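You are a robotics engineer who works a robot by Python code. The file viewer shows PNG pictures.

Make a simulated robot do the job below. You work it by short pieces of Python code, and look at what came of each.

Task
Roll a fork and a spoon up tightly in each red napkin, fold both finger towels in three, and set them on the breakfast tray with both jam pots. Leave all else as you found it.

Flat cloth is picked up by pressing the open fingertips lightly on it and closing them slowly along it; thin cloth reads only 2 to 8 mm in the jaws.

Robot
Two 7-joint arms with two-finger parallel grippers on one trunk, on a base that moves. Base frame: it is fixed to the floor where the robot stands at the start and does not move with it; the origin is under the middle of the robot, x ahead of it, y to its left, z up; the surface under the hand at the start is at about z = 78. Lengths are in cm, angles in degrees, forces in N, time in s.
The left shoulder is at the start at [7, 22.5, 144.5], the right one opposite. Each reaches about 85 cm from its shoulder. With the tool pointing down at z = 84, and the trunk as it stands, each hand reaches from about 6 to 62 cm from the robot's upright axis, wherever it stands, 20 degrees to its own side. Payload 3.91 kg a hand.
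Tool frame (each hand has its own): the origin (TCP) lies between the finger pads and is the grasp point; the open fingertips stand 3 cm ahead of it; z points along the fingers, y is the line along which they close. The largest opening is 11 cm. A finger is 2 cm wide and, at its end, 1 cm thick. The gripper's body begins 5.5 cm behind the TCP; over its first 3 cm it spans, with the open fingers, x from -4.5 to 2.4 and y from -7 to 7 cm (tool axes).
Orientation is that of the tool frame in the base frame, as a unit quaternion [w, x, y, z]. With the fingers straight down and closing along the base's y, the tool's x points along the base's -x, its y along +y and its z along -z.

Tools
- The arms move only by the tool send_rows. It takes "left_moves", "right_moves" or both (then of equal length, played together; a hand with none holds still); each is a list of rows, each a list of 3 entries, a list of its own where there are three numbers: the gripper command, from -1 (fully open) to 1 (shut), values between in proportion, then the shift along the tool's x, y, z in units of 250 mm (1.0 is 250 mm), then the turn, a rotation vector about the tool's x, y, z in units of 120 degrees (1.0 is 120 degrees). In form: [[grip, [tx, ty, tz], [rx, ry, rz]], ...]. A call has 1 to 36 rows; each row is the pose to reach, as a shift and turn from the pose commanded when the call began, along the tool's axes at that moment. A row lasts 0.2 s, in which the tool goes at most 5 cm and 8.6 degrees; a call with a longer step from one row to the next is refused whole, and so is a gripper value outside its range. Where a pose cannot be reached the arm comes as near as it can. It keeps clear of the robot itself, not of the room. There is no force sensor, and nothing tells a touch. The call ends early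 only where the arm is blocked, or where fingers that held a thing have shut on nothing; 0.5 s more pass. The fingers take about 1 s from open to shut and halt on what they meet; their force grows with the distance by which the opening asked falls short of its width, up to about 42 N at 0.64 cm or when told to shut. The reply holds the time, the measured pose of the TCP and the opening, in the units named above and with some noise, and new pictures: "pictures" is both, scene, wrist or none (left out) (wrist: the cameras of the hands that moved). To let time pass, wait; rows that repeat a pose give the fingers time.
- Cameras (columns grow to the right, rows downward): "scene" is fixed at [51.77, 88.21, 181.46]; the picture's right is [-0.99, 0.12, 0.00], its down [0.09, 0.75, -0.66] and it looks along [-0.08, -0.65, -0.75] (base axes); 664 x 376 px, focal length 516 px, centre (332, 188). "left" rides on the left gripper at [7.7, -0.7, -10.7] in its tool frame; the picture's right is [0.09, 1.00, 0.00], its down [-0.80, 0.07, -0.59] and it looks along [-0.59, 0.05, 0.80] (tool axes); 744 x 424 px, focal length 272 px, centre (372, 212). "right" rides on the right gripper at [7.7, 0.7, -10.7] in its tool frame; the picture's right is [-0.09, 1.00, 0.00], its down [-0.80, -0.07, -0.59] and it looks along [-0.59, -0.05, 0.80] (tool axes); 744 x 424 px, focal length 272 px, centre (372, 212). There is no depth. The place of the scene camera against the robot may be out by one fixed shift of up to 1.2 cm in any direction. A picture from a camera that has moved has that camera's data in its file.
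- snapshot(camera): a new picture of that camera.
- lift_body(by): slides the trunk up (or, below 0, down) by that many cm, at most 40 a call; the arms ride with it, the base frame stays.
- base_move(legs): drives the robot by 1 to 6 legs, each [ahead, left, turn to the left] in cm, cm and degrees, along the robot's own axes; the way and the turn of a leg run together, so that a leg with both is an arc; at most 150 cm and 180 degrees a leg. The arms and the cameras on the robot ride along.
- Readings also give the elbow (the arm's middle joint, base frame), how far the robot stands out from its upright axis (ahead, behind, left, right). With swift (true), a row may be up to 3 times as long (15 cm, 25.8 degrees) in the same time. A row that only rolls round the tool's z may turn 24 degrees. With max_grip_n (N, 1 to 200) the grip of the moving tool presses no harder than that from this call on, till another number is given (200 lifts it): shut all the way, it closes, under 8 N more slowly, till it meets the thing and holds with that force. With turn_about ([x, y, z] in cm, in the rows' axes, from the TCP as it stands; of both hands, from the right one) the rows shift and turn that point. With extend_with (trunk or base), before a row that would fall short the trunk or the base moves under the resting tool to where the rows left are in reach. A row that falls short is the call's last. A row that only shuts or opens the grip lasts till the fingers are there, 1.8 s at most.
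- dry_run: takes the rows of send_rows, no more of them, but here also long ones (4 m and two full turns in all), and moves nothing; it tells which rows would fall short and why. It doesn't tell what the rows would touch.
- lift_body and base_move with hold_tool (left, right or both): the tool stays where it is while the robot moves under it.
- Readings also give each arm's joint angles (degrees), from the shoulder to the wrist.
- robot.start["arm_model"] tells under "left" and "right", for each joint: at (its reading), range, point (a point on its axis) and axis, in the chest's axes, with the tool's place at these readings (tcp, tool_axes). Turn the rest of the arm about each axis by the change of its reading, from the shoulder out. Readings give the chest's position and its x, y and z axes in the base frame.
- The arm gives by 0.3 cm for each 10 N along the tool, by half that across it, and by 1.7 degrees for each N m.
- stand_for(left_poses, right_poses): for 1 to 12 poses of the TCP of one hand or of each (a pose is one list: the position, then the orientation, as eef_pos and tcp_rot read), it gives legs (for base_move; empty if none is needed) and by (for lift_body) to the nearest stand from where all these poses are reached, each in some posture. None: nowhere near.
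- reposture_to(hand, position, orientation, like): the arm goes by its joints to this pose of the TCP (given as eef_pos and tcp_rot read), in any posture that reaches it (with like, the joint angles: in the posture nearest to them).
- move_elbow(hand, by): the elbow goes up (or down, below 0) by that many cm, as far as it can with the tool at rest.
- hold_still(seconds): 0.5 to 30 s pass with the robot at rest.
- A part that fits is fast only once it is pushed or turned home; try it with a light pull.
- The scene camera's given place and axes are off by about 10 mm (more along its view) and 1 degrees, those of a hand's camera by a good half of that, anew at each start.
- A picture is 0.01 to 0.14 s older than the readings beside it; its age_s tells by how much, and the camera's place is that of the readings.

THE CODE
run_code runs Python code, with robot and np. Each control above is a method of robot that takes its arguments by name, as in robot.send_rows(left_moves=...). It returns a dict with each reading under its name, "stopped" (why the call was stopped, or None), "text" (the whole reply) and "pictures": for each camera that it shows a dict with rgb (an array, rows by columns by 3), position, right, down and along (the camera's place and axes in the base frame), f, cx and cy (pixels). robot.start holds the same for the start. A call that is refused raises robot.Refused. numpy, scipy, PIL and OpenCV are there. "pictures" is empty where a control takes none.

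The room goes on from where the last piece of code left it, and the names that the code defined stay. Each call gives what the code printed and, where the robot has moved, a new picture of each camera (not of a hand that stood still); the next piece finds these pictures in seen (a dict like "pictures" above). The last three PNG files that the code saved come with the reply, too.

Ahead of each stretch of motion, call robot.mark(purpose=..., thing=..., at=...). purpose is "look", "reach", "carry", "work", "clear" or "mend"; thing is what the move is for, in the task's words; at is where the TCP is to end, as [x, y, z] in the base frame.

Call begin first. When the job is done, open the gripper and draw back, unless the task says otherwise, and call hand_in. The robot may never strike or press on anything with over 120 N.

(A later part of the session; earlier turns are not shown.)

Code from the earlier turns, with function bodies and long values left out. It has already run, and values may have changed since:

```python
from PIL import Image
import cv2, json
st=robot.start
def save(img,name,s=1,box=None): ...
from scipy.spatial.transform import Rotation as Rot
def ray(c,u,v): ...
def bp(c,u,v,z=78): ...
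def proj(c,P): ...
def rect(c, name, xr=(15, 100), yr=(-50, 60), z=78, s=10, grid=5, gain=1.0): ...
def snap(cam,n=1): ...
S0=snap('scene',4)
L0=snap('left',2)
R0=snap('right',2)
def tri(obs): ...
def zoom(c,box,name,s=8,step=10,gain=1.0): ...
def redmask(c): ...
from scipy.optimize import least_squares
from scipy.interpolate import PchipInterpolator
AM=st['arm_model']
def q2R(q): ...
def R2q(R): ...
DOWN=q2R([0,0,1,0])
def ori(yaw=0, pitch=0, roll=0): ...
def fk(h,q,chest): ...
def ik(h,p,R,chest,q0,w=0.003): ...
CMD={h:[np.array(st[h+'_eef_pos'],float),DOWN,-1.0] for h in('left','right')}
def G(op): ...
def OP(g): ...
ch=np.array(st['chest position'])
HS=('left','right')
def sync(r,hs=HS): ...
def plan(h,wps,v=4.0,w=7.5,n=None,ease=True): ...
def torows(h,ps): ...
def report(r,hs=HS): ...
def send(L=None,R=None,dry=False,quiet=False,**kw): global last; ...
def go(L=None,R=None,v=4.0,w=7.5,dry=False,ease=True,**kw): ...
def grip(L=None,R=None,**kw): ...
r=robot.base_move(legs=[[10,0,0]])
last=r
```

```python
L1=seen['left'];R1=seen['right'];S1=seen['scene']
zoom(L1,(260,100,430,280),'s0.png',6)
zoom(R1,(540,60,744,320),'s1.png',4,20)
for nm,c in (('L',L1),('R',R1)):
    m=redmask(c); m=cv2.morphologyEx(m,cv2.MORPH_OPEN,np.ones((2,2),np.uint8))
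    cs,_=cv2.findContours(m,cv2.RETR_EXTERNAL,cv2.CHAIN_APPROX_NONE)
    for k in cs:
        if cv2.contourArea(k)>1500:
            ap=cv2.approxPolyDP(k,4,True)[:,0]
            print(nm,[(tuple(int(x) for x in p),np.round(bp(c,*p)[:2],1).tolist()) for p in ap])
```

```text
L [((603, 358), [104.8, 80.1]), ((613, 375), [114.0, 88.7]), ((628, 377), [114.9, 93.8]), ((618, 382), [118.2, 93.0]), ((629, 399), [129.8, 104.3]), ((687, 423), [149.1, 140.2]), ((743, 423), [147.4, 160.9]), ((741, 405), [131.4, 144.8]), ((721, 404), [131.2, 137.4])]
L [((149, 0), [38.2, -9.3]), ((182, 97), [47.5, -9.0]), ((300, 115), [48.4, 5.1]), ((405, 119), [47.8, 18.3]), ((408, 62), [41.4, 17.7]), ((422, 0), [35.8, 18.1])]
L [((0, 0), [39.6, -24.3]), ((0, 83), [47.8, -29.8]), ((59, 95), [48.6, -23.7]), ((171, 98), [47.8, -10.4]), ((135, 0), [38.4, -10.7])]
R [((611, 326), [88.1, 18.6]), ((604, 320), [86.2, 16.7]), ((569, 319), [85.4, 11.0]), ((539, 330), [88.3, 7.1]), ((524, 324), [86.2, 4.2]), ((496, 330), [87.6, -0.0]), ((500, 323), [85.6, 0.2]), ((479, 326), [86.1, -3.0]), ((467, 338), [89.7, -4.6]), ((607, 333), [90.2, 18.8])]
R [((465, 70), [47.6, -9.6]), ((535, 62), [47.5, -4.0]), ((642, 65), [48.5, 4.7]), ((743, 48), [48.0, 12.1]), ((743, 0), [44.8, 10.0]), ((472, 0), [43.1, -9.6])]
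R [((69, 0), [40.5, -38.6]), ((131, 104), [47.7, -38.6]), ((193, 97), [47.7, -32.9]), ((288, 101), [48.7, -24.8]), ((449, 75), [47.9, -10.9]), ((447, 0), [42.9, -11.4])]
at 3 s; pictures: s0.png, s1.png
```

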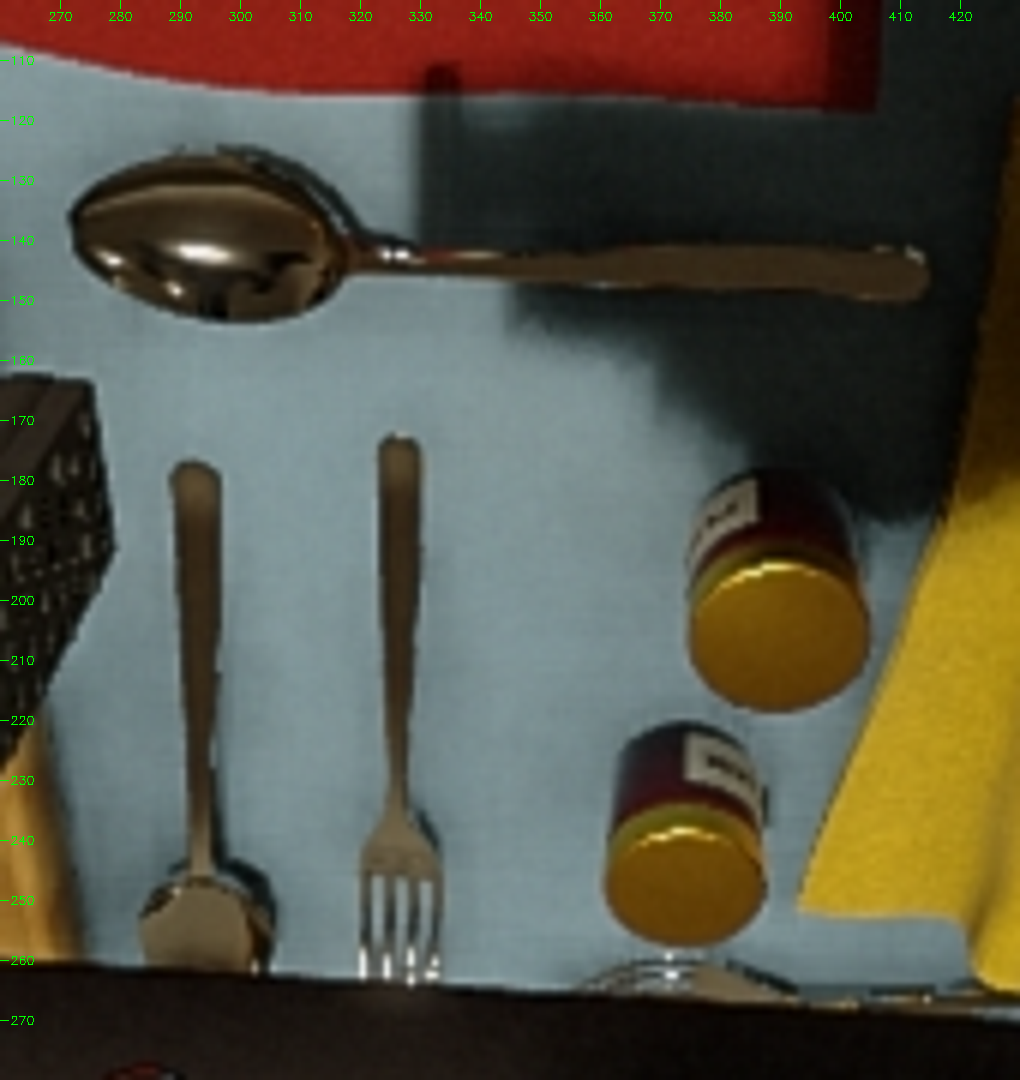

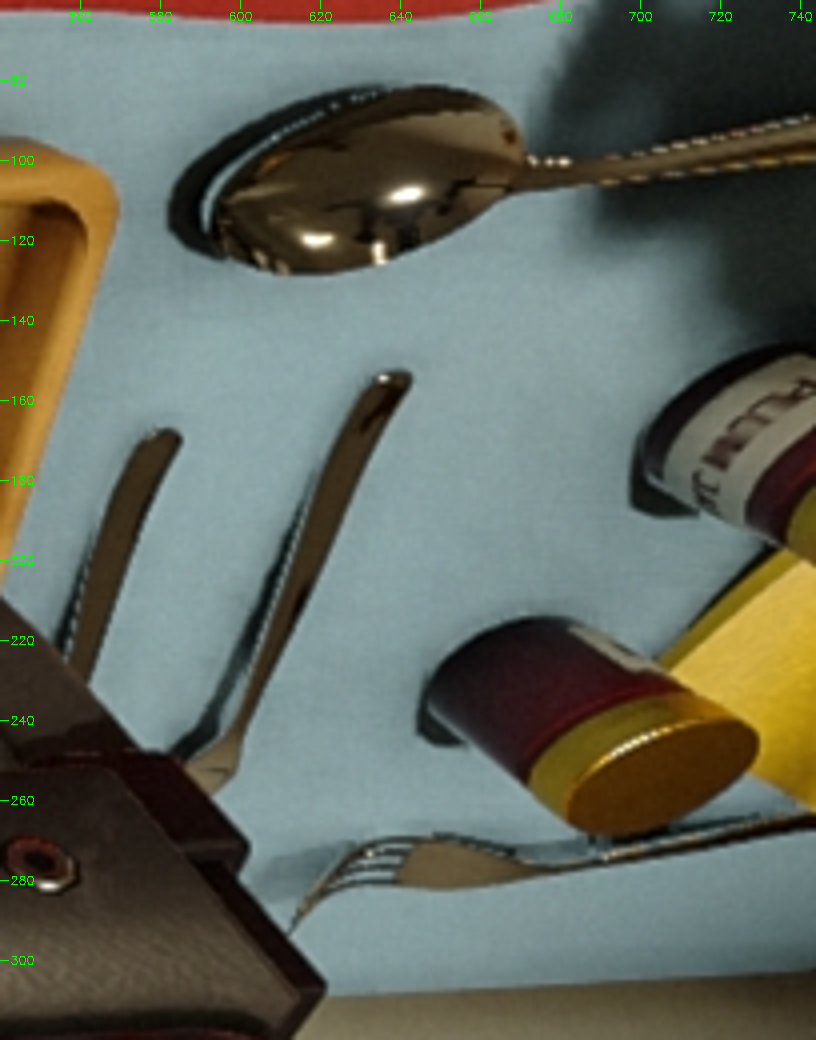

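```python
for nm,a,b in (('spoon1 tip',(271.5,136),(593.5,115)),('spoon1 neck',(317,142.5),(669,103)),('fork2 end',(326.5,172.5),(639,153)),('spoon2 end',(292.5,176.5),(581,167)),('pot1 top',(390,206),None),('pot2 top',(374,247.5),(705.5,254)),('fork2 neck',(326.3,235),(597,243)),('Bcorner',(171.5,99),(450,76))):
    if b: print(nm,*[np.round(x,2) for x in tri([(L1,*a),(R1,*b)])])
print('R-R corner',tri([(R0,187,199.5),(R1,131,104.5)]),tri([(R0,442.5,181.5),(R1,450,76)]))
print('spoon1 end',bp(L1,415,145.5,78.3),'mid',bp(L1,340,144,79.2))
robot.mark(purpose='reach',thing='spoon',at=[51.2,9.3,87])
go(L=[([51.2,9.3,87],ori(-90),3.0)],dry=True)
```

```text
spoon1 tip [51.54  1.47 79.  ] [[ 0.1  3.3]
 [ 0.4 -5. ]]
spoon1 neck [51.4   7.32 79.23] [[ 0.   0.2]
 [ 0.  -0.3]]
fork2 end [56.48  8.31 77.9 ] [[-0.   0.8]
 [ 0.  -1.2]]
spoon2 end [57.67  3.32 77.72] [[-0.   0.7]
 [ 0.  -1.1]]
pot2 top [66.37 16.05 82.53] [[-0.2  1.3]
 [-0.2 -1.9]]
fork2 neck [67.86  8.23 78.6 ] [[-0.1  0.7]
 [-0.1 -1. ]]
Bcorner [ 48.04 -10.67  77.52] [[ 0.   0.2]
 [-0.  -0.3]]
R-R corner (array([ 47.76625749, -38.60235054,  78.0316422 ]), [array([ 0.1, -0. ]), array([-0.1,  0. ])]) (array([ 47.95472281, -10.79752085,  78.06677368]), [array([-0.,  0.]), array([0., 0.])])
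spoon1 end [51.03750629 20.182152   78.3       ] mid [51.3266738  10.28061003 79.2       ]
dry 14 left hand would fall short: row 2, 3, 4, 5, 6, 7, 8, 9, 10, 11, 12, 13, 14 (row 2: the arm would meet the robot's body; short by 1.2 cm and 6.0 degrees; another posture of the arm reaches the last pose; with extend_with the robot looks for a place from which the rows are in reach)
at 3 s; pictures: scene
```

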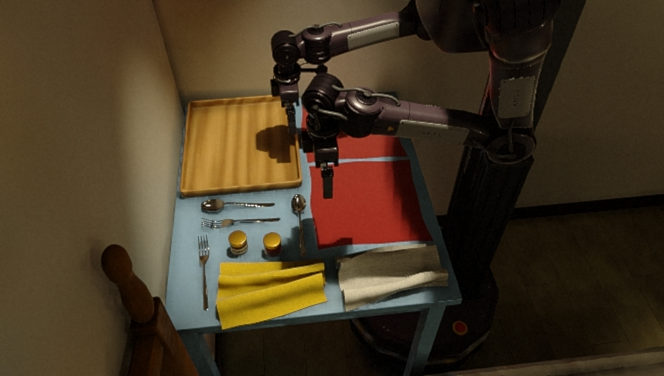

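```python
go(L=[([51.2,9.3,87],None,3.0)],dry=True)
go(L=[([47.5,12,95],ori(-8),8),([51.2,9.3,87],ori(-90),3.0)],dry=True)
go(L=[([47.5,12,92],ori(-15),8),([51.2,9.3,87],ori(-90),3.0)],dry=True)
go(L=[([51.2,9.3,87],ori(90),3.0)],dry=True)
```

```text
dry 6 every row is in reach
dry 16 every row is in reach
dry 14 every row is in reach
dry 14 every row is in reach
at 3 s; pictures: scene
```

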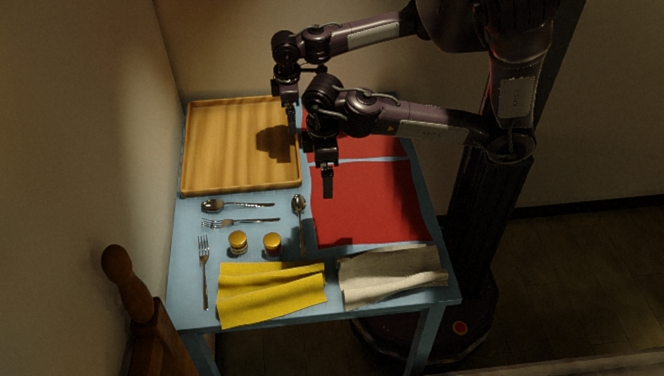

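```python
robot.mark(purpose='reach',thing='spoon',at=[51.3,9.3,86])
go(L=[([47.5,12,94],ori(-12),8),([51.3,9.3,86],ori(-91),3.0)])
```

```text
left pos [51.2, 9.34, 86.06] err [-0.1   0.04  0.06] [0.  0.  0.1] open 3.01 q [10, 10, -28, 75, -49, -72, -16] elb [23.7, 27.0, 115.1]
t 6.7 chest [10.43, -0.01, 144.01] base [9.86, -0.11, -0.2]
at 7 s; pictures: scene, left
```

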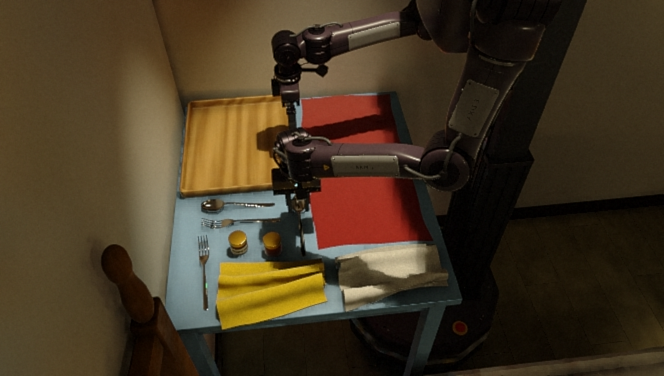

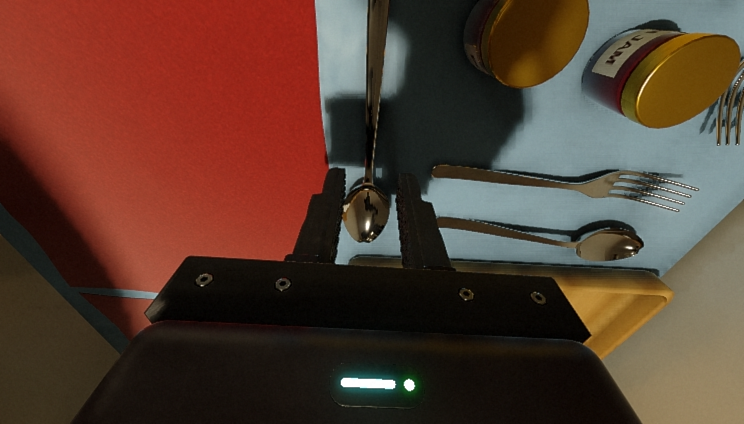

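```python
L2=seen['left'];S2=seen['scene']
rect(L2,'r0.png',(40,82),(-8,24),z=78.8,s=25,grid=2)
print('fork2 end',tri([(L2,432,171.5),(L1,326.5,172.5),(R1,639,153)]))
print('spoon1 tip',tri([(L2,365,242),(L1,271.5,136)]))
print('spoon1 neck',tri([(L2,368.5,182),(L1,317,142.5),(R1,669,103)]))
print(np.round(proj(L2,[[51.2,9.34,83.06],[51.2,9.34,79.2]]),1))
rect(S2,'r1.png',(14,54),(-44,24),s=15)
```

```text
fork2 end (array([56.0809529 ,  8.01913139, 78.37134205]), [array([ 4.6, -2.5]), array([-2.6, -0.3]), array([ 2.8, -2.8])])
spoon1 tip (array([50.9727162 ,  1.64534512, 79.71235467]), [array([-1.4, -1.5]), array([-0.8,  1.2])])
spoon1 neck (array([51.22967041,  7.22738175, 79.43368553]), [array([ 2.7, -0.7]), array([-1.1, -0.5]), array([ 2.2, -1.7])])
[[373.1 181. ]
 [373.  152.9]]
at 7 s; pictures: r0.png, r1.png
```

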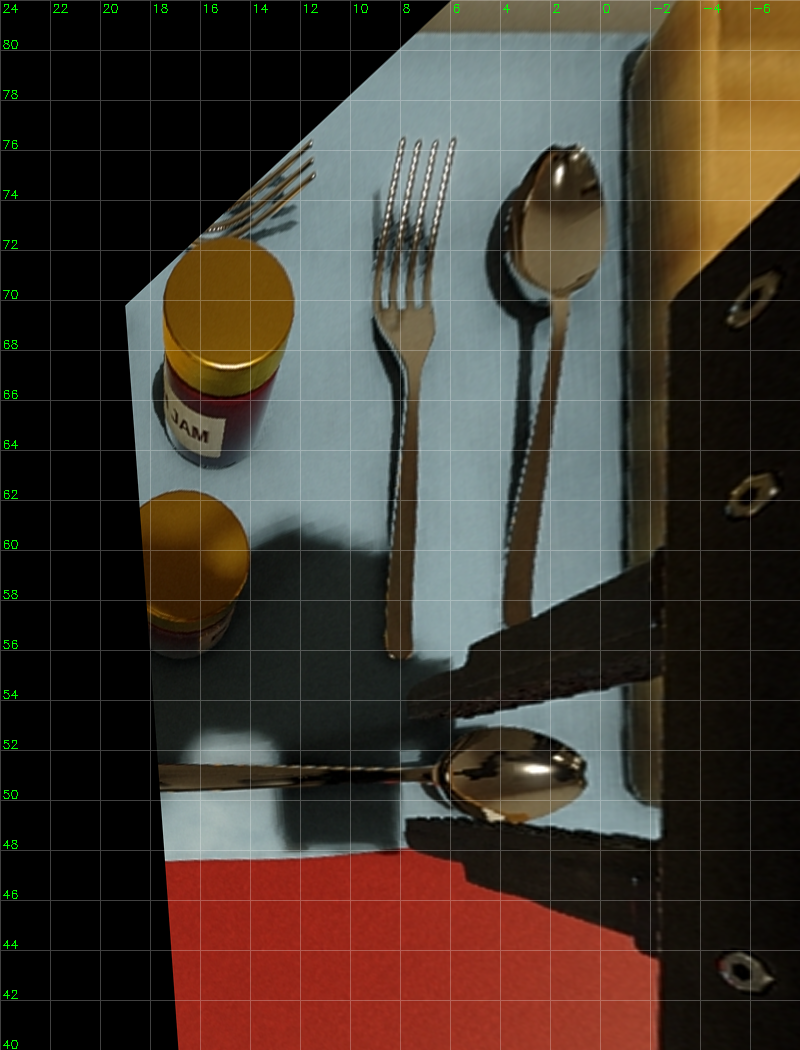

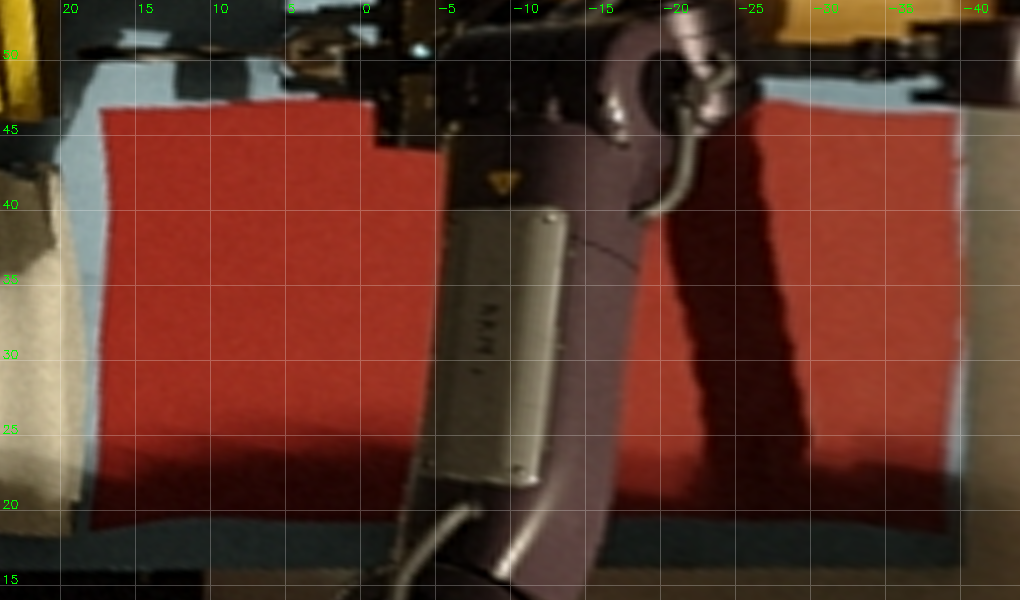

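```python
robot.mark(purpose='reach',thing='spoon',at=[51.1,9.3,81.25])
go(L=[([51.1,9.3,81.25],None,2.6)],v=2.5)
r=grip(L=0,max_grip_n=14)
save(snap('left')['rgb'],'s0.png',2,(200,0,560,300))
```

```text
left pos [51.0, 9.3, 81.3] err [-0.1   0.    0.05] [ 0.1 -0.2  0.1] open 2.59 q [13, 12, -37, 65, -40, -63, -20] elb [25.3, 27.5, 115.6]
t 7.8 chest [10.43, -0.01, 144.01] base [9.86, -0.11, -0.2]
left pos [50.97, 9.34, 81.36] err [-0.13  0.04  0.11] [ 0.1 -0.1  0.1] open 0.58 q [13, 12, -37, 65, -40, -63, -20] elb [25.2, 27.5, 115.5]
t 10.4 chest [10.41, -0.01, 144.01] base [9.86, -0.11, -0.2]
at 10 s; pictures: scene, left, s0.png
```

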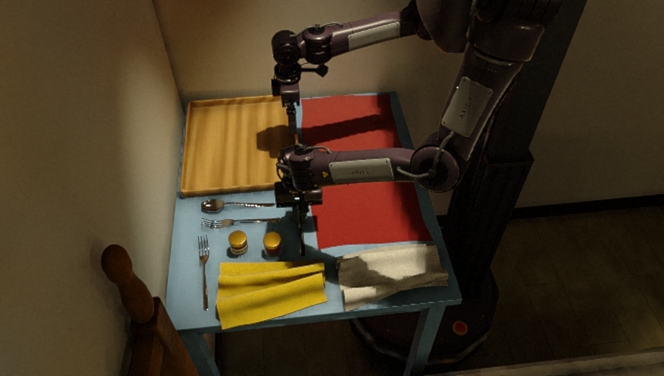

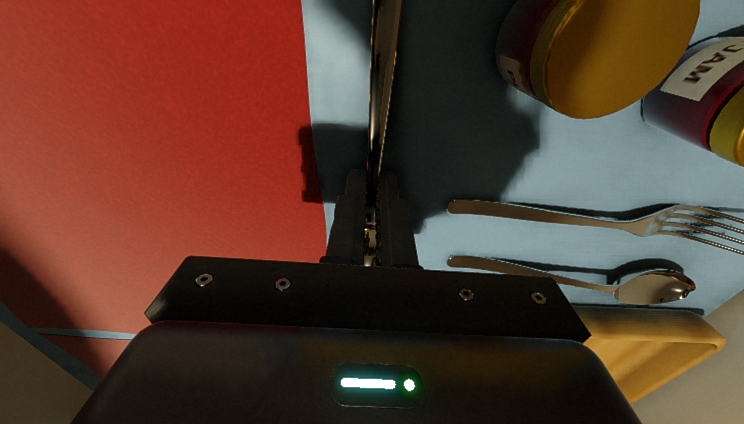

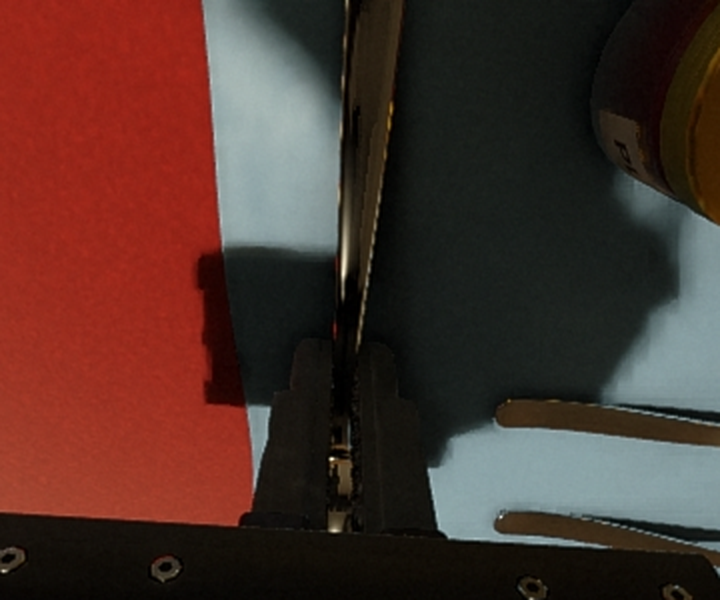

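```python
robot.mark(purpose='carry',thing='spoon',at=[27.7,3.15,81.55])
w=[([50,9,85.5],None,None),([31,4,86],ori(-90.3),None),([27.7,3.15,83.2],None,None),([27.7,3.15,81.55],None,None,1.5)]
d=go(L=w,dry=True)
if 'every' in d['text']: go(L=w)
```

```text
dry 10 every row is in reach
left pos [27.53, 3.14, 81.61] err [-0.17 -0.01  0.06] [ 0.2 -0.2 -0.1] open 0.58 q [-1, 25, -69, 92, -20, -67, -1] elb [17.3, 33.7, 116.1]
t 12.9 chest [10.29, 0.0, 144.01] base [9.86, -0.11, -0.2]
at 13 s; pictures: scene, left
```

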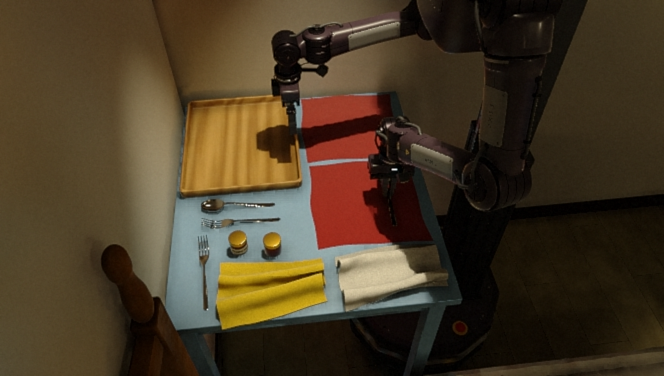

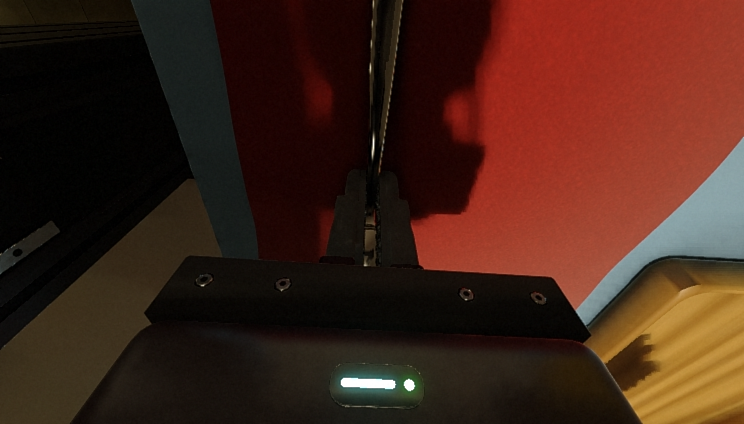

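```python
chest=np.array(last['chest position'])
for p in ([50.8,-17.6,92],[52,-18,88]):
    q,e=ik('right',np.array(p),ori(90),chest+[0,0,-16],last['right_joint angles']); print(np.round(q),e)
robot.mark(purpose='clear',thing='spoon',at=[27.7,3.15,81.55])
grip(L=2.6)
robot.mark(purpose='reach',thing='fork',at=[73,20,103])
wl=[([28.2,3.3,86],None,None),([45,10,93],None,None),([73,20,103],ori(-88),3.0)]
wr=[([51,-18,88],ori(90),None)]
d=go(L=wl,R=wr,dry=True)
if 'every' in d['text']: go(L=wl,R=wr,v=4.5)
```

```text
[  -3.   -0.   -8.  117.   -1. -114.  -81.] 0.1367025454357808
[  -3.   -7.    2.  110.  -24. -109.  -70.] 0.002646210657294887
left pos [27.64, 3.15, 81.58] err [-0.06  0.    0.03] [ 0.2 -0.1 -0.1] open 2.57 q [-1, 25, -69, 92, -20, -67, -1] elb [17.3, 33.6, 116.1]
t 13.6 chest [10.3, 0.0, 144.01] base [9.86, -0.11, -0.2]
dry 15 every row is in reach
left pos [72.85, 20.07, 103.16] err [-0.15  0.07  0.16] [-0.2 -0.  -0.2] open 2.86 q [41, 1, 4, 51, -45, -93, -47] elb [38.3, 23.1, 122.8]
right pos [50.9, -18.03, 88.05] err [-0.1  -0.03  0.05] [ 0.2 -0.   0. ] open 11.0 q [-4, 6, -6, 87, -35, -80, -49] elb [17.0, -25.4, 114.1]
t 17.2 chest [10.54, -0.01, 144.01] base [9.86, -0.11, -0.2]
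at 17 s; pictures: scene, right, left
```

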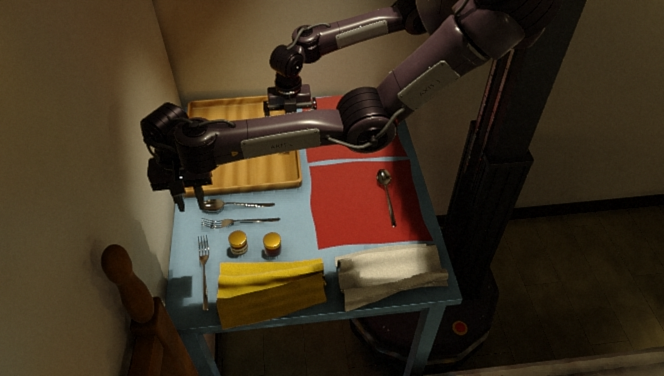

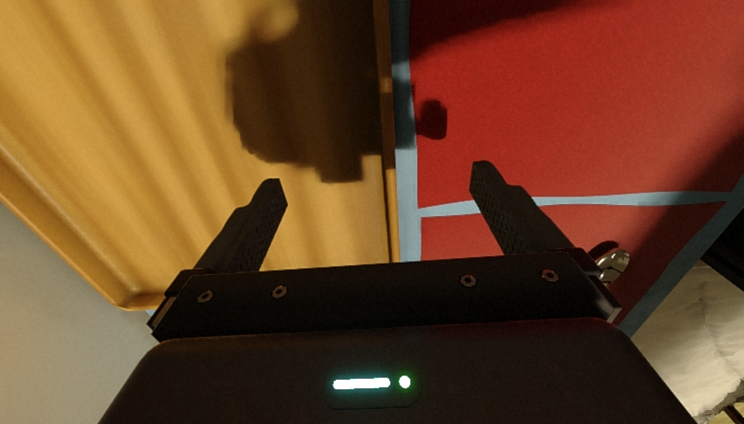

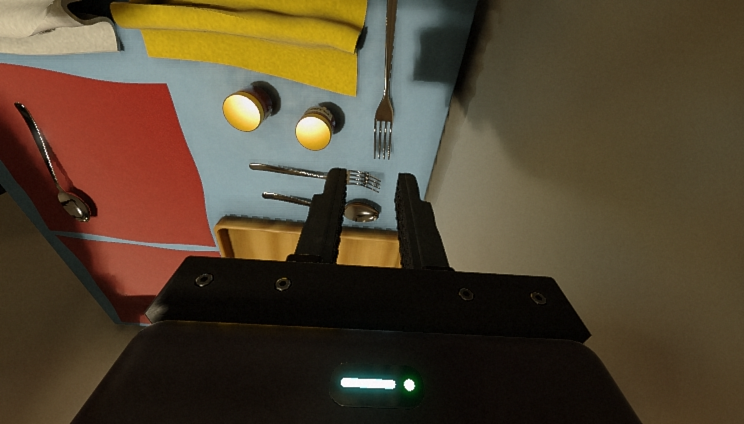

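```python
L3=seen['left'];S3=seen['scene']
rect(L3,'r0.png',(15,86),(-14,34),z=78.5,s=14,grid=5)
robot.mark(purpose='reach',thing='fork',at=[73,20,87])
r=robot.lift_body(by=-16,hold_tool='right'); last=r; print(r['text'][:200]); report(r); sync(r,['left'])
```

```text
time: 19.6
left_eef_pos: [72.85, 20.11, 92.32]
left_tcp_rot: [0.001, 0.696, 0.718, -0.001]
left_opening: 2.86
left_joint angles: [41.3, 1.0, 4.5, 50.9, -45.6, -92.9, -46.6]
left_elbow: [38.3, 23.2, 11
left pos [72.85, 20.11, 92.32] err [ -0.15   0.11 -10.68] [-0.2 -0.  -0.2] open 2.86 q [41, 1, 4, 51, -46, -93, -47] elb [38.3, 23.2, 112.1]
right pos [50.93, -17.94, 88.08] err [-0.07  0.06  0.08] [ 0.2 -0.  -0.1] open 11.0 q [-6, -8, 6, 105, -40, -101, -57] elb [16.1, -18.6, 103.5]
t 19.6 chest [10.53, 0.02, 133.23] base [9.86, -0.11, -0.2]
at 20 s; pictures: scene, left, r0.png
```

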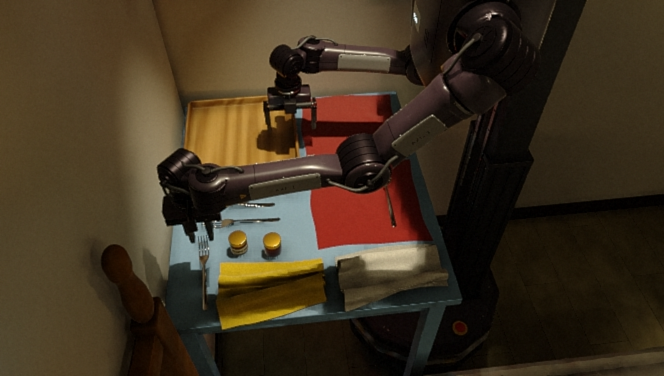

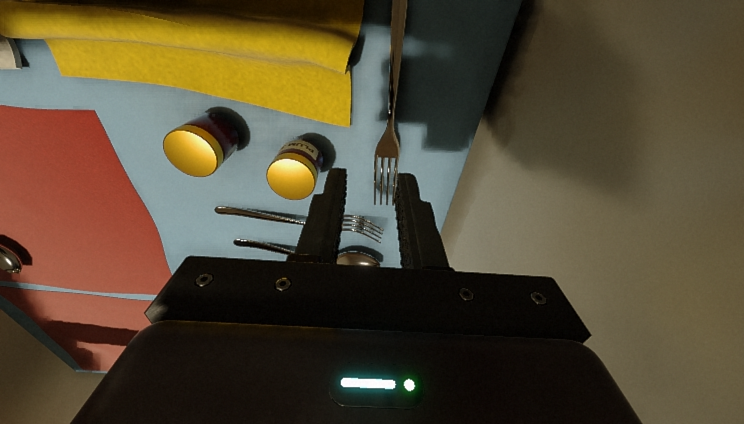

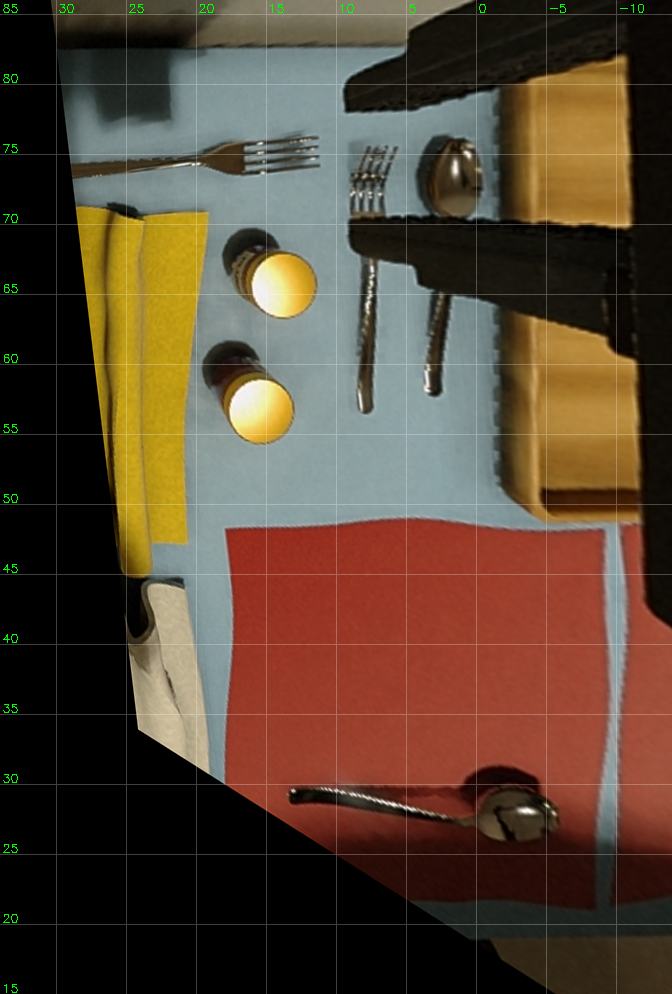

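```python
L4=seen['left']
rect(L4,'r0.png',(60,84),(6,30),z=78.8,s=30,grid=2)
for pt in (0,-4,-6):
    go(L=[([74.2,22,85],ori(-93,pt),2.4),([74.2,22,81.3],None,None)],dry=True)
```

```text
dry 4 every row is in reach
dry 4 every row is in reach
dry 4 every row is in reach
at 20 s; pictures: scene, r0.png
```

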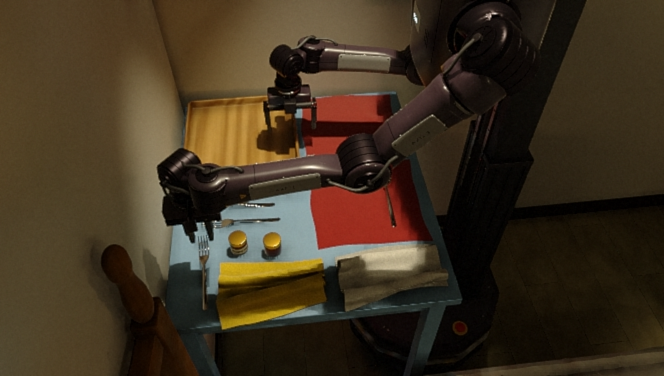

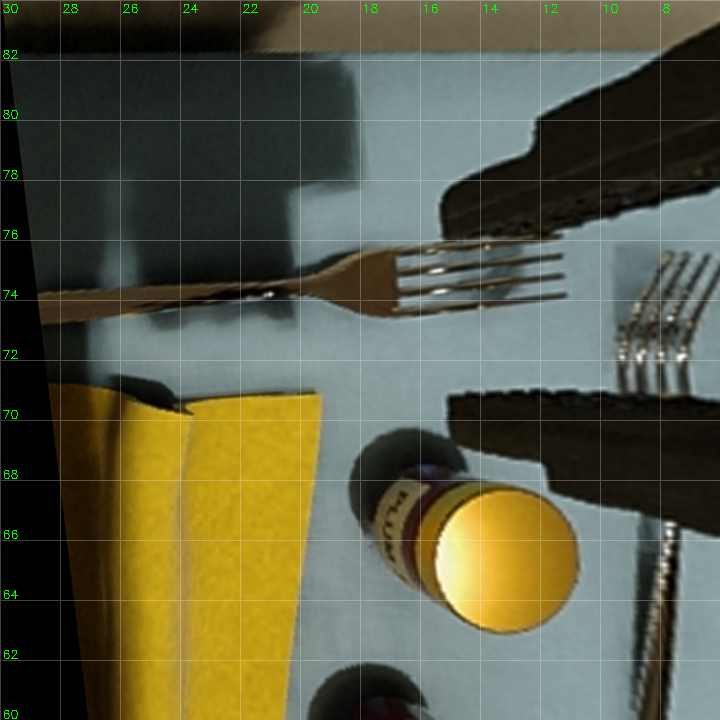

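```python
robot.mark(purpose='reach',thing='fork',at=[74.35,22.3,81.15])
go(L=[([74.35,22.3,85],ori(-85.4,-2),2.4),([74.35,22.3,81.15],None,None,2.0)])
r=grip(L=0,max_grip_n=14)
```

```text
left pos [74.53, 22.3, 81.09] err [ 0.18  0.   -0.06] [ 0.4 -0.1  0.5] open 2.56 q [51, 4, -11, 17, -24, -63, -59] elb [41.6, 24.3, 116.1]
t 21.1 chest [10.54, 0.04, 133.23] base [9.86, -0.11, -0.2]
left pos [74.59, 22.33, 81.07] err [ 0.24  0.03 -0.08] [0.2 0.1 0.4] open 0.67 q [52, 4, -11, 16, -24, -63, -60] elb [41.9, 24.2, 116.4]
t 23.4 chest [10.55, 0.04, 133.23] base [9.86, -0.11, -0.2]
at 23 s; pictures: scene, left
```

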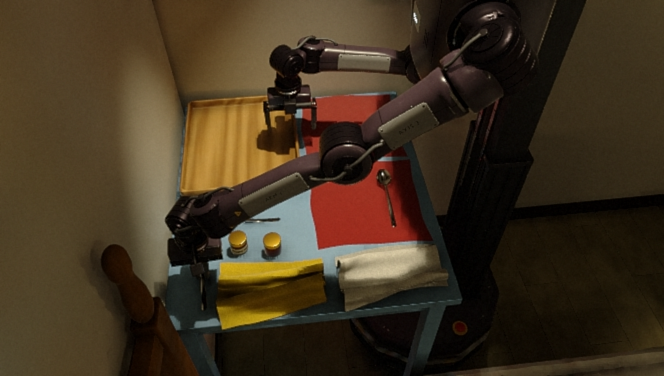

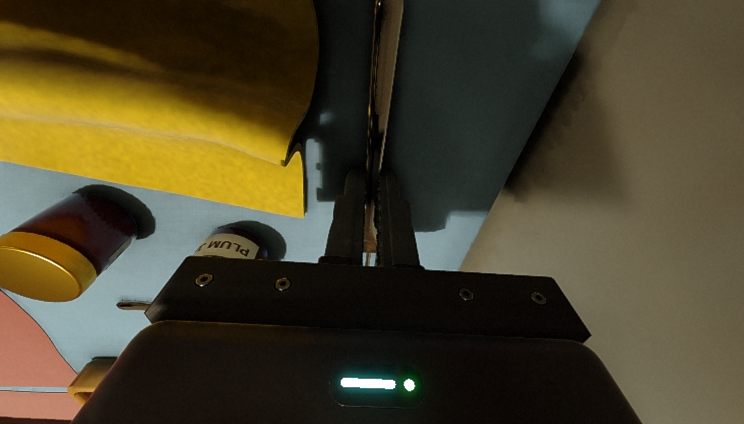

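```python
robot.mark(purpose='carry',thing='fork',at=[28,5,85])
w=[([73.3,22,87.5],None,None),([62,17,90],ori(-88),None),([36,7,88],None,None),([28.0,5,85.0],ori(-93),None)]
d=go(L=w,dry=True)
if 'every' in d['text']: 
    go(L=w,v=4.3)
    c=snap('left'); rect(c,'r0.png',(16,40),(-12,20),z=79,s=30,grid=2,gain=2.0)
    rect(S3,'r1.png',(14,54),(-14,24),z=78.8,s=20,grid=2)
```

```text
dry 15 every row is in reach
left pos [28.05, 4.78, 84.87] err [ 0.05 -0.22 -0.13] [ 0.4 -0.3  0.5] open 0.67 q [-19, 29, -54, 122, -4, -88, -30] elb [9.5, 35.5, 107.2]
t 27.4 chest [10.28, 0.03, 133.23] base [9.86, -0.11, -0.2]
at 27 s; pictures: scene, left, r0.png, r1.png
```

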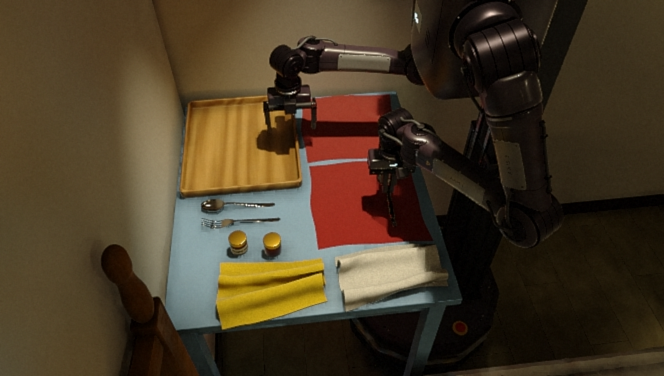

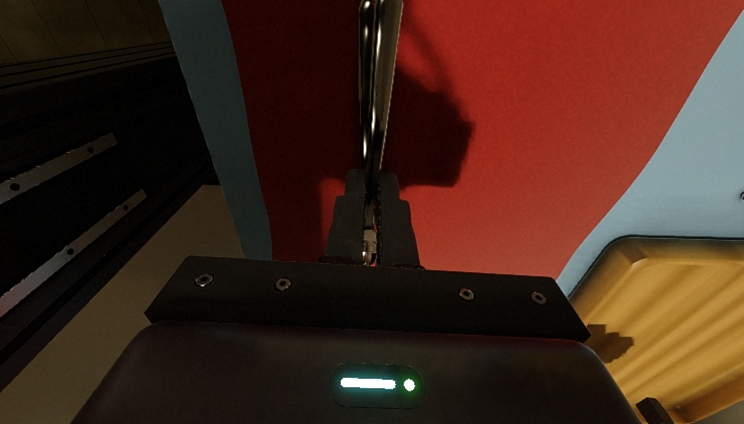

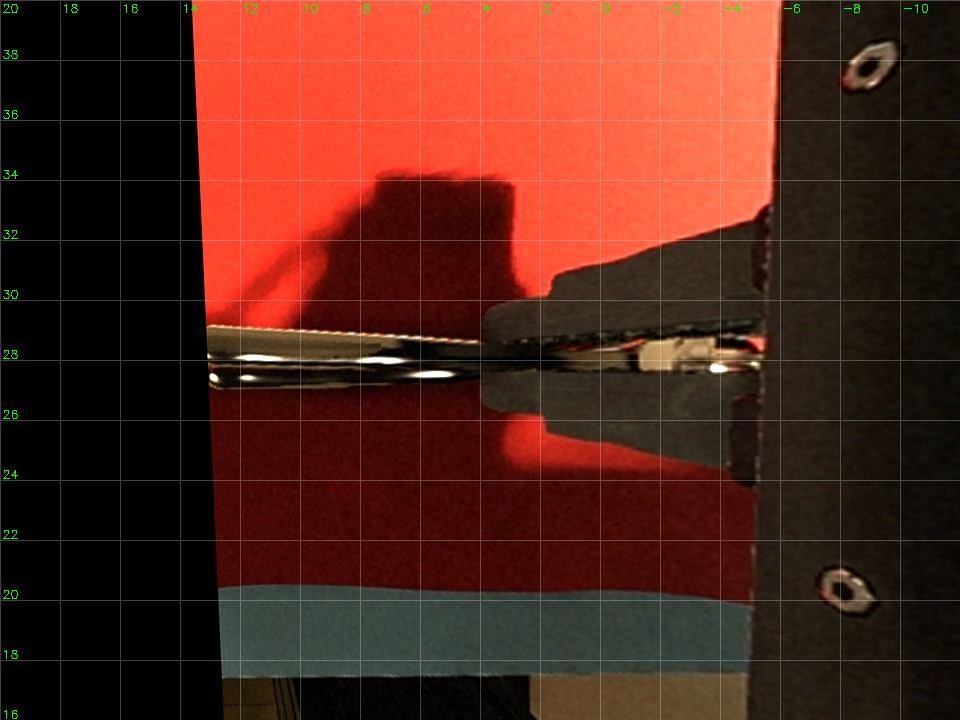

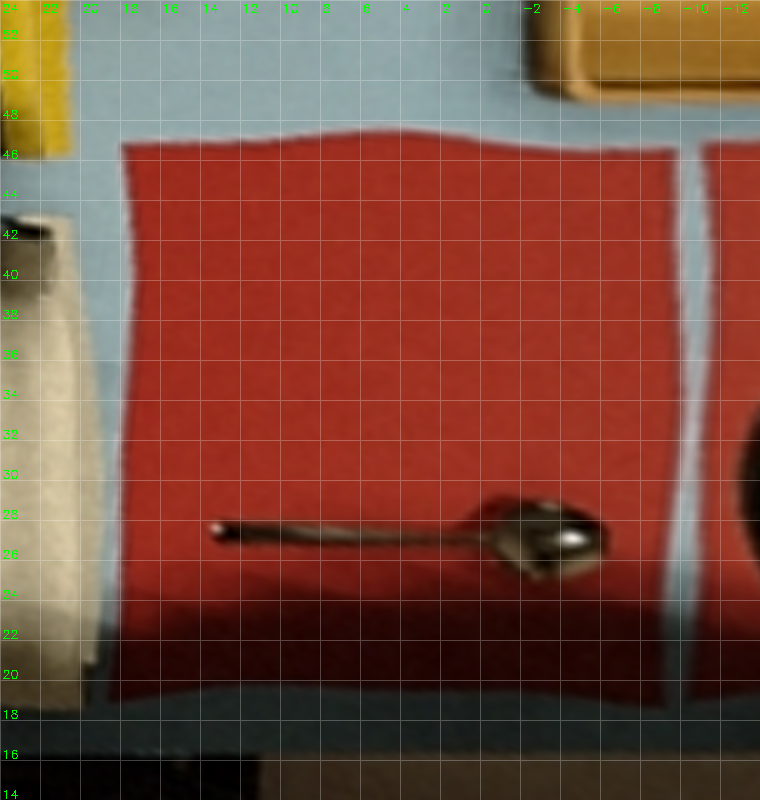

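```python
robot.mark(purpose='carry',thing='fork',at=[28,5,82.6])
go(L=[([27.95,5.0,82.6],None,None)],v=1.5)
robot.mark(purpose='clear',thing='fork',at=[27,7,88])
grip(L=2.4)
go(L=[([27.9,5.2,85.5],None,None),([26.5,8,89],ori(-90),4.0)],v=3)
c=snap('left'); rect(c,'r0.png',(16,40),(-12,20),z=79,s=30,grid=2,gain=2.0)
```

```text
left pos [27.98, 4.75, 82.54] err [ 0.03 -0.25 -0.06] [ 0.3 -0.2  0.6] open 0.67 q [-18, 28, -54, 118, -4, -84, -30] elb [9.7, 35.4, 107.1]
t 28.4 chest [10.24, 0.02, 133.24] base [9.86, -0.11, -0.2]
left pos [27.96, 4.77, 82.5] err [ 0.01 -0.23 -0.1 ] [ 0.2 -0.1  0.6] open 2.36 q [-18, 28, -54, 118, -4, -84, -30] elb [9.6, 35.3, 107.1]
t 28.9 chest [10.26, 0.02, 133.23] base [9.86, -0.11, -0.2]
left pos [26.53, 7.72, 88.9] err [ 0.03 -0.28 -0.1 ] [ 0.1 -0.1  0.2] open 3.96 q [-26, 34, -49, 132, -2, -91, -30] elb [7.0, 38.1, 109.6]
t 30.3 chest [10.26, 0.02, 133.23] base [9.86, -0.11, -0.2]
at 30 s; pictures: scene, left, r0.png
```

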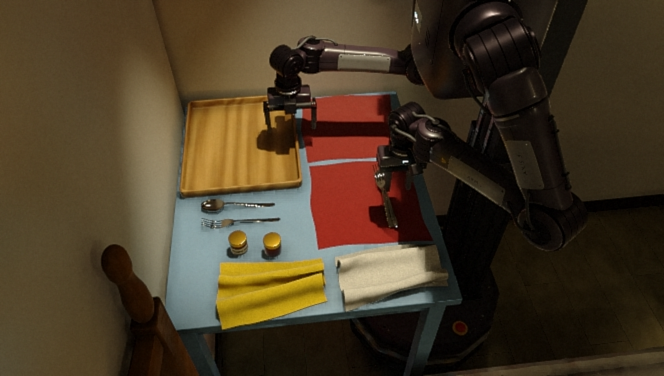

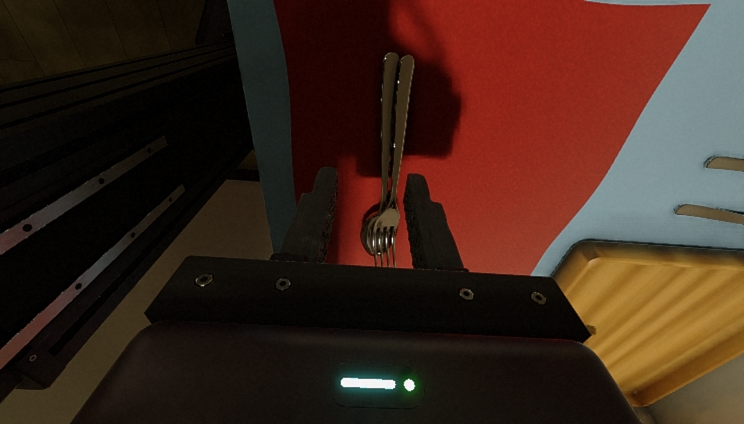

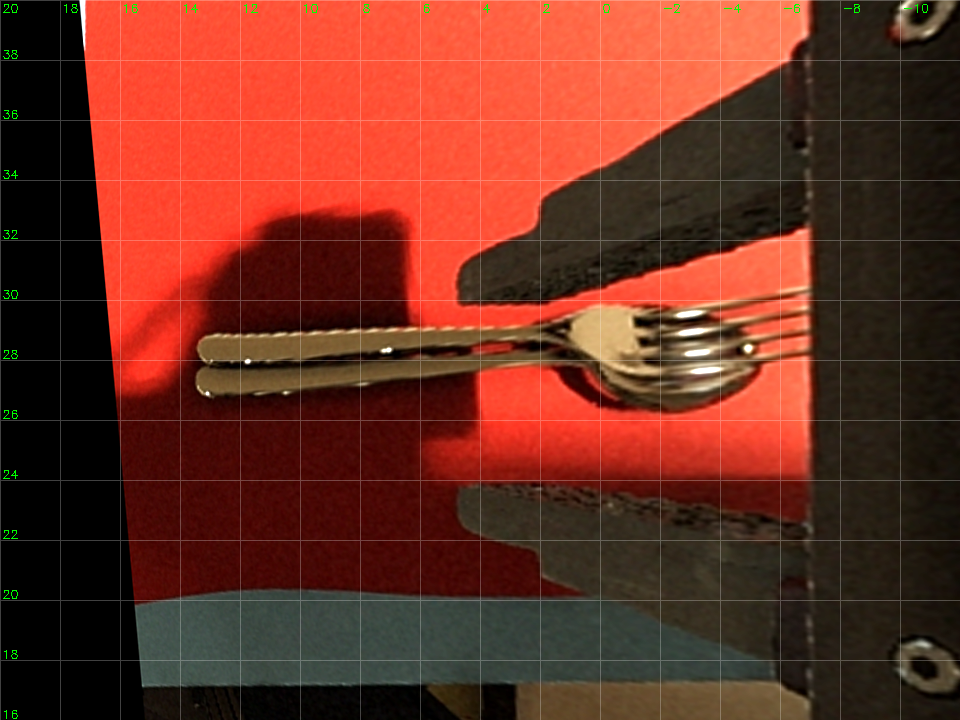

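```python
def scan(bx,cz,poses):
    c=np.array([0.4+bx,0,cz]); out=[]
    qs={'left':last['left_joint angles'],'right':last['right_joint angles']}
    for h,p,R in poses:
        q,e=ik(h,np.array(p,float),R,c,qs[h],w=0.01); qs[h]=q
        print('  ',h,p,np.round(q).astype(int),round(e,2),'elbow',np.round(fk(h,q,c)[2][3]))
for bx,cz in ((3,133.2),(3,144),(6,144),(10,144)):
    print(bx,cz)
    scan(bx,cz,[(h,[x,y,z],ori(yw,pt)) for h,y,yw in (('left',14,-90),('right',-5,90)) for x,z,pt in ((21.5,81,0),(24,80.8,-30),(33,82,40),(42,82,40))])
```

```text
3 133.2
   left [21.5, 14, 81] [-38  28 -27 121 -13 -75 -39] 0.03 elbow [ -5.  36. 111.]
   left [24, 14, 80.8] [-45  27 -41 117  41 -36 -80] 0.05 elbow [ -8.  35. 113.]
   left [33, 14, 82] [  -5   -5   -8   83    1 -114  -81] 3.8 elbow [  9.  19. 103.]
   left [42, 14, 82] [  16   -7   -5   59    0 -114  -82] 2.55 elbow [ 20.  19. 105.]
   right [21.5, -5, 81] [-19  27 -49 114 -17 -82 -19] 0.06 elbow [  3. -35. 107.]
   right [24, -5, 80.8] [  49   23 -135  112   12  -83   29] 0.09 elbow [ 30. -33. 114.]
   right [33, -5, 82] [  62    8 -109   63  -80   19   55] 0.06 elbow [ 36. -25. 119.]
   right [42, -5, 82] [  69  -12 -143   35  -69   56   49] 0.1 elbow [ 37. -15. 122.]
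3 144
   left [21.5, 14, 81] [-24  30 -40  98 -11 -61 -32] 0.02 elbow [  1.  36. 119.]
   left [24, 14, 80.8] [-27  30 -54  93  37 -31 -58] 0.03 elbow [ -1.  36. 119.]
   left [33, 14, 82] [   5   -6  -10   58   15 -103  -93] 0.03 elbow [ 15.  19. 114.]
   left [42, 14, 82] [ 29  -8  -4  24   9 -94 -90] 0.07 elbow [ 26.  18. 119.]
   right [21.5, -5, 81] [-18  19 -51  92   6 -66 -42] 0.05 elbow [  2. -31. 116.]
   right [24, -5, 80.8] [-17  19 -69  84  48 -37 -59] 0.02 elbow [  2. -31. 116.]
   right [33, -5, 82] [  9 -14 -16  48  21 -99 -91] 0.04 elbow [ 17. -15. 116.]
   right [42, -5, 82] [ 38 -15  -3   9   2 -86 -77] 0.87 elbow [ 29. -15. 122.]
6 144
   left [21.5, 14, 81] [-25  33 -45 100  -6 -59 -31] 0.01 elbow [  3.  38. 120.]
   left [24, 14, 80.8] [-28  31 -58  93  41 -29 -57] 0.03 elbow [  1.  36. 120.]
   left [33, 14, 82] [  -1   -5  -12   64   19 -104  -96] 0.03 elbow [ 15.  20. 114.]
   left [42, 14, 82] [ 19  -7  -7  39  14 -99 -94] 0.03 elbow [ 25.  18. 117.]
   right [21.5, -5, 81] [-20  21 -55  94  12 -65 -44] 0.05 elbow [  4. -32. 117.]
   right [24, -5, 80.8] [-20  19 -71  84  52 -34 -59] 0.02 elbow [  4. -31. 117.]
   right [33, -5, 82] [   3  -12  -19   55   26 -101  -93] 0.03 elbow [ 17. -15. 115.]
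   right [42, -5, 82] [ 27 -16  -7  25  15 -92 -87] 0.07 elbow [ 28. -14. 119.]
10 144
   left [21.5, 14, 81] [-27  37 -52 102   1 -57 -31] 0.01 elbow [  7.  39. 121.]
   left [24, 14, 80.8] [-30  32 -63  92  47 -27 -55] 0.03 elbow [  5.  37. 121.]
   left [33, 14, 82] [  -8   -3  -15   71   23 -104  -98] 0.03 elbow [ 15.  20. 114.]
   left [42, 14, 82] [  10   -6  -11   52   20 -102  -98] 0.02 elbow [ 24.  19. 115.]
   right [21.5, -5, 81] [-24  22 -59  95  21 -62 -48] 0.06 elbow [  7. -32. 118.]
   right [24, -5, 80.8] [-24  19 -72  83  55 -31 -60] 0.02 elbow [  6. -30. 117.]
   right [33, -5, 82] [  -4  -10  -23   62   30 -101  -95] 0.03 elbow [ 17. -16. 115.]
   right [42, -5, 82] [ 15 -15 -14  41  24 -98 -93] 0.03 elbow [ 26. -14. 117.]
at 30 s; pictures: none, as the robot has not moved
```

```python
robot.mark(purpose='reach',thing='red napkin',at=[21.8,12,84])
r=robot.lift_body(by=11.2,hold_tool='both'); last=r; report(r); sync(r)
wl=[([21.9,12.3,84],ori(-90),2.8)]
wr=[([36,-12,88],None,6),([21.9,-3.3,84],ori(90),2.8)]
d=go(L=wl,R=wr,dry=True)
```

```text
left pos [26.54, 7.74, 88.82] err [ 0.04 -0.26 -0.18] [ 0.1 -0.1  0.2] open 3.96 q [-21, 32, -52, 112, -2, -75, -29] elb [8.6, 36.9, 119.4]
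right pos [50.95, -17.95, 87.95] err [-0.05  0.05 -0.05] [ 0.1  0.1 -0.1] open 11.0 q [-3, 6, -6, 85, -35, -80, -49] elb [17.4, -25.5, 114.5]
t 32.4 chest [10.28, 0.0, 144.36] base [9.86, -0.11, -0.2]
dry 10 every row is in reach
at 32 s; pictures: scene
```

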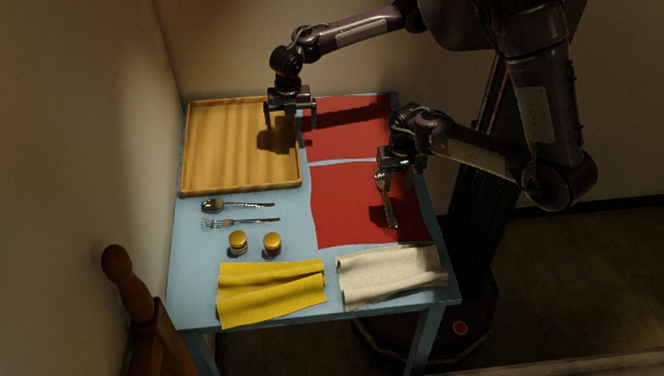

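```python
Sx=snap('scene',3)
zoom(Sx,(330,150,664,376),'s0.png',4,20,gain=3.0)
zoom(Sx,(100,0,420,140),'s1.png',4,20,gain=1.5)
zoom(snap('right'),(0,0,744,424),'s2.png',2,50,gain=1.8)
```

```text
at 32 s; pictures: s0.png, s1.png, s2.png
```

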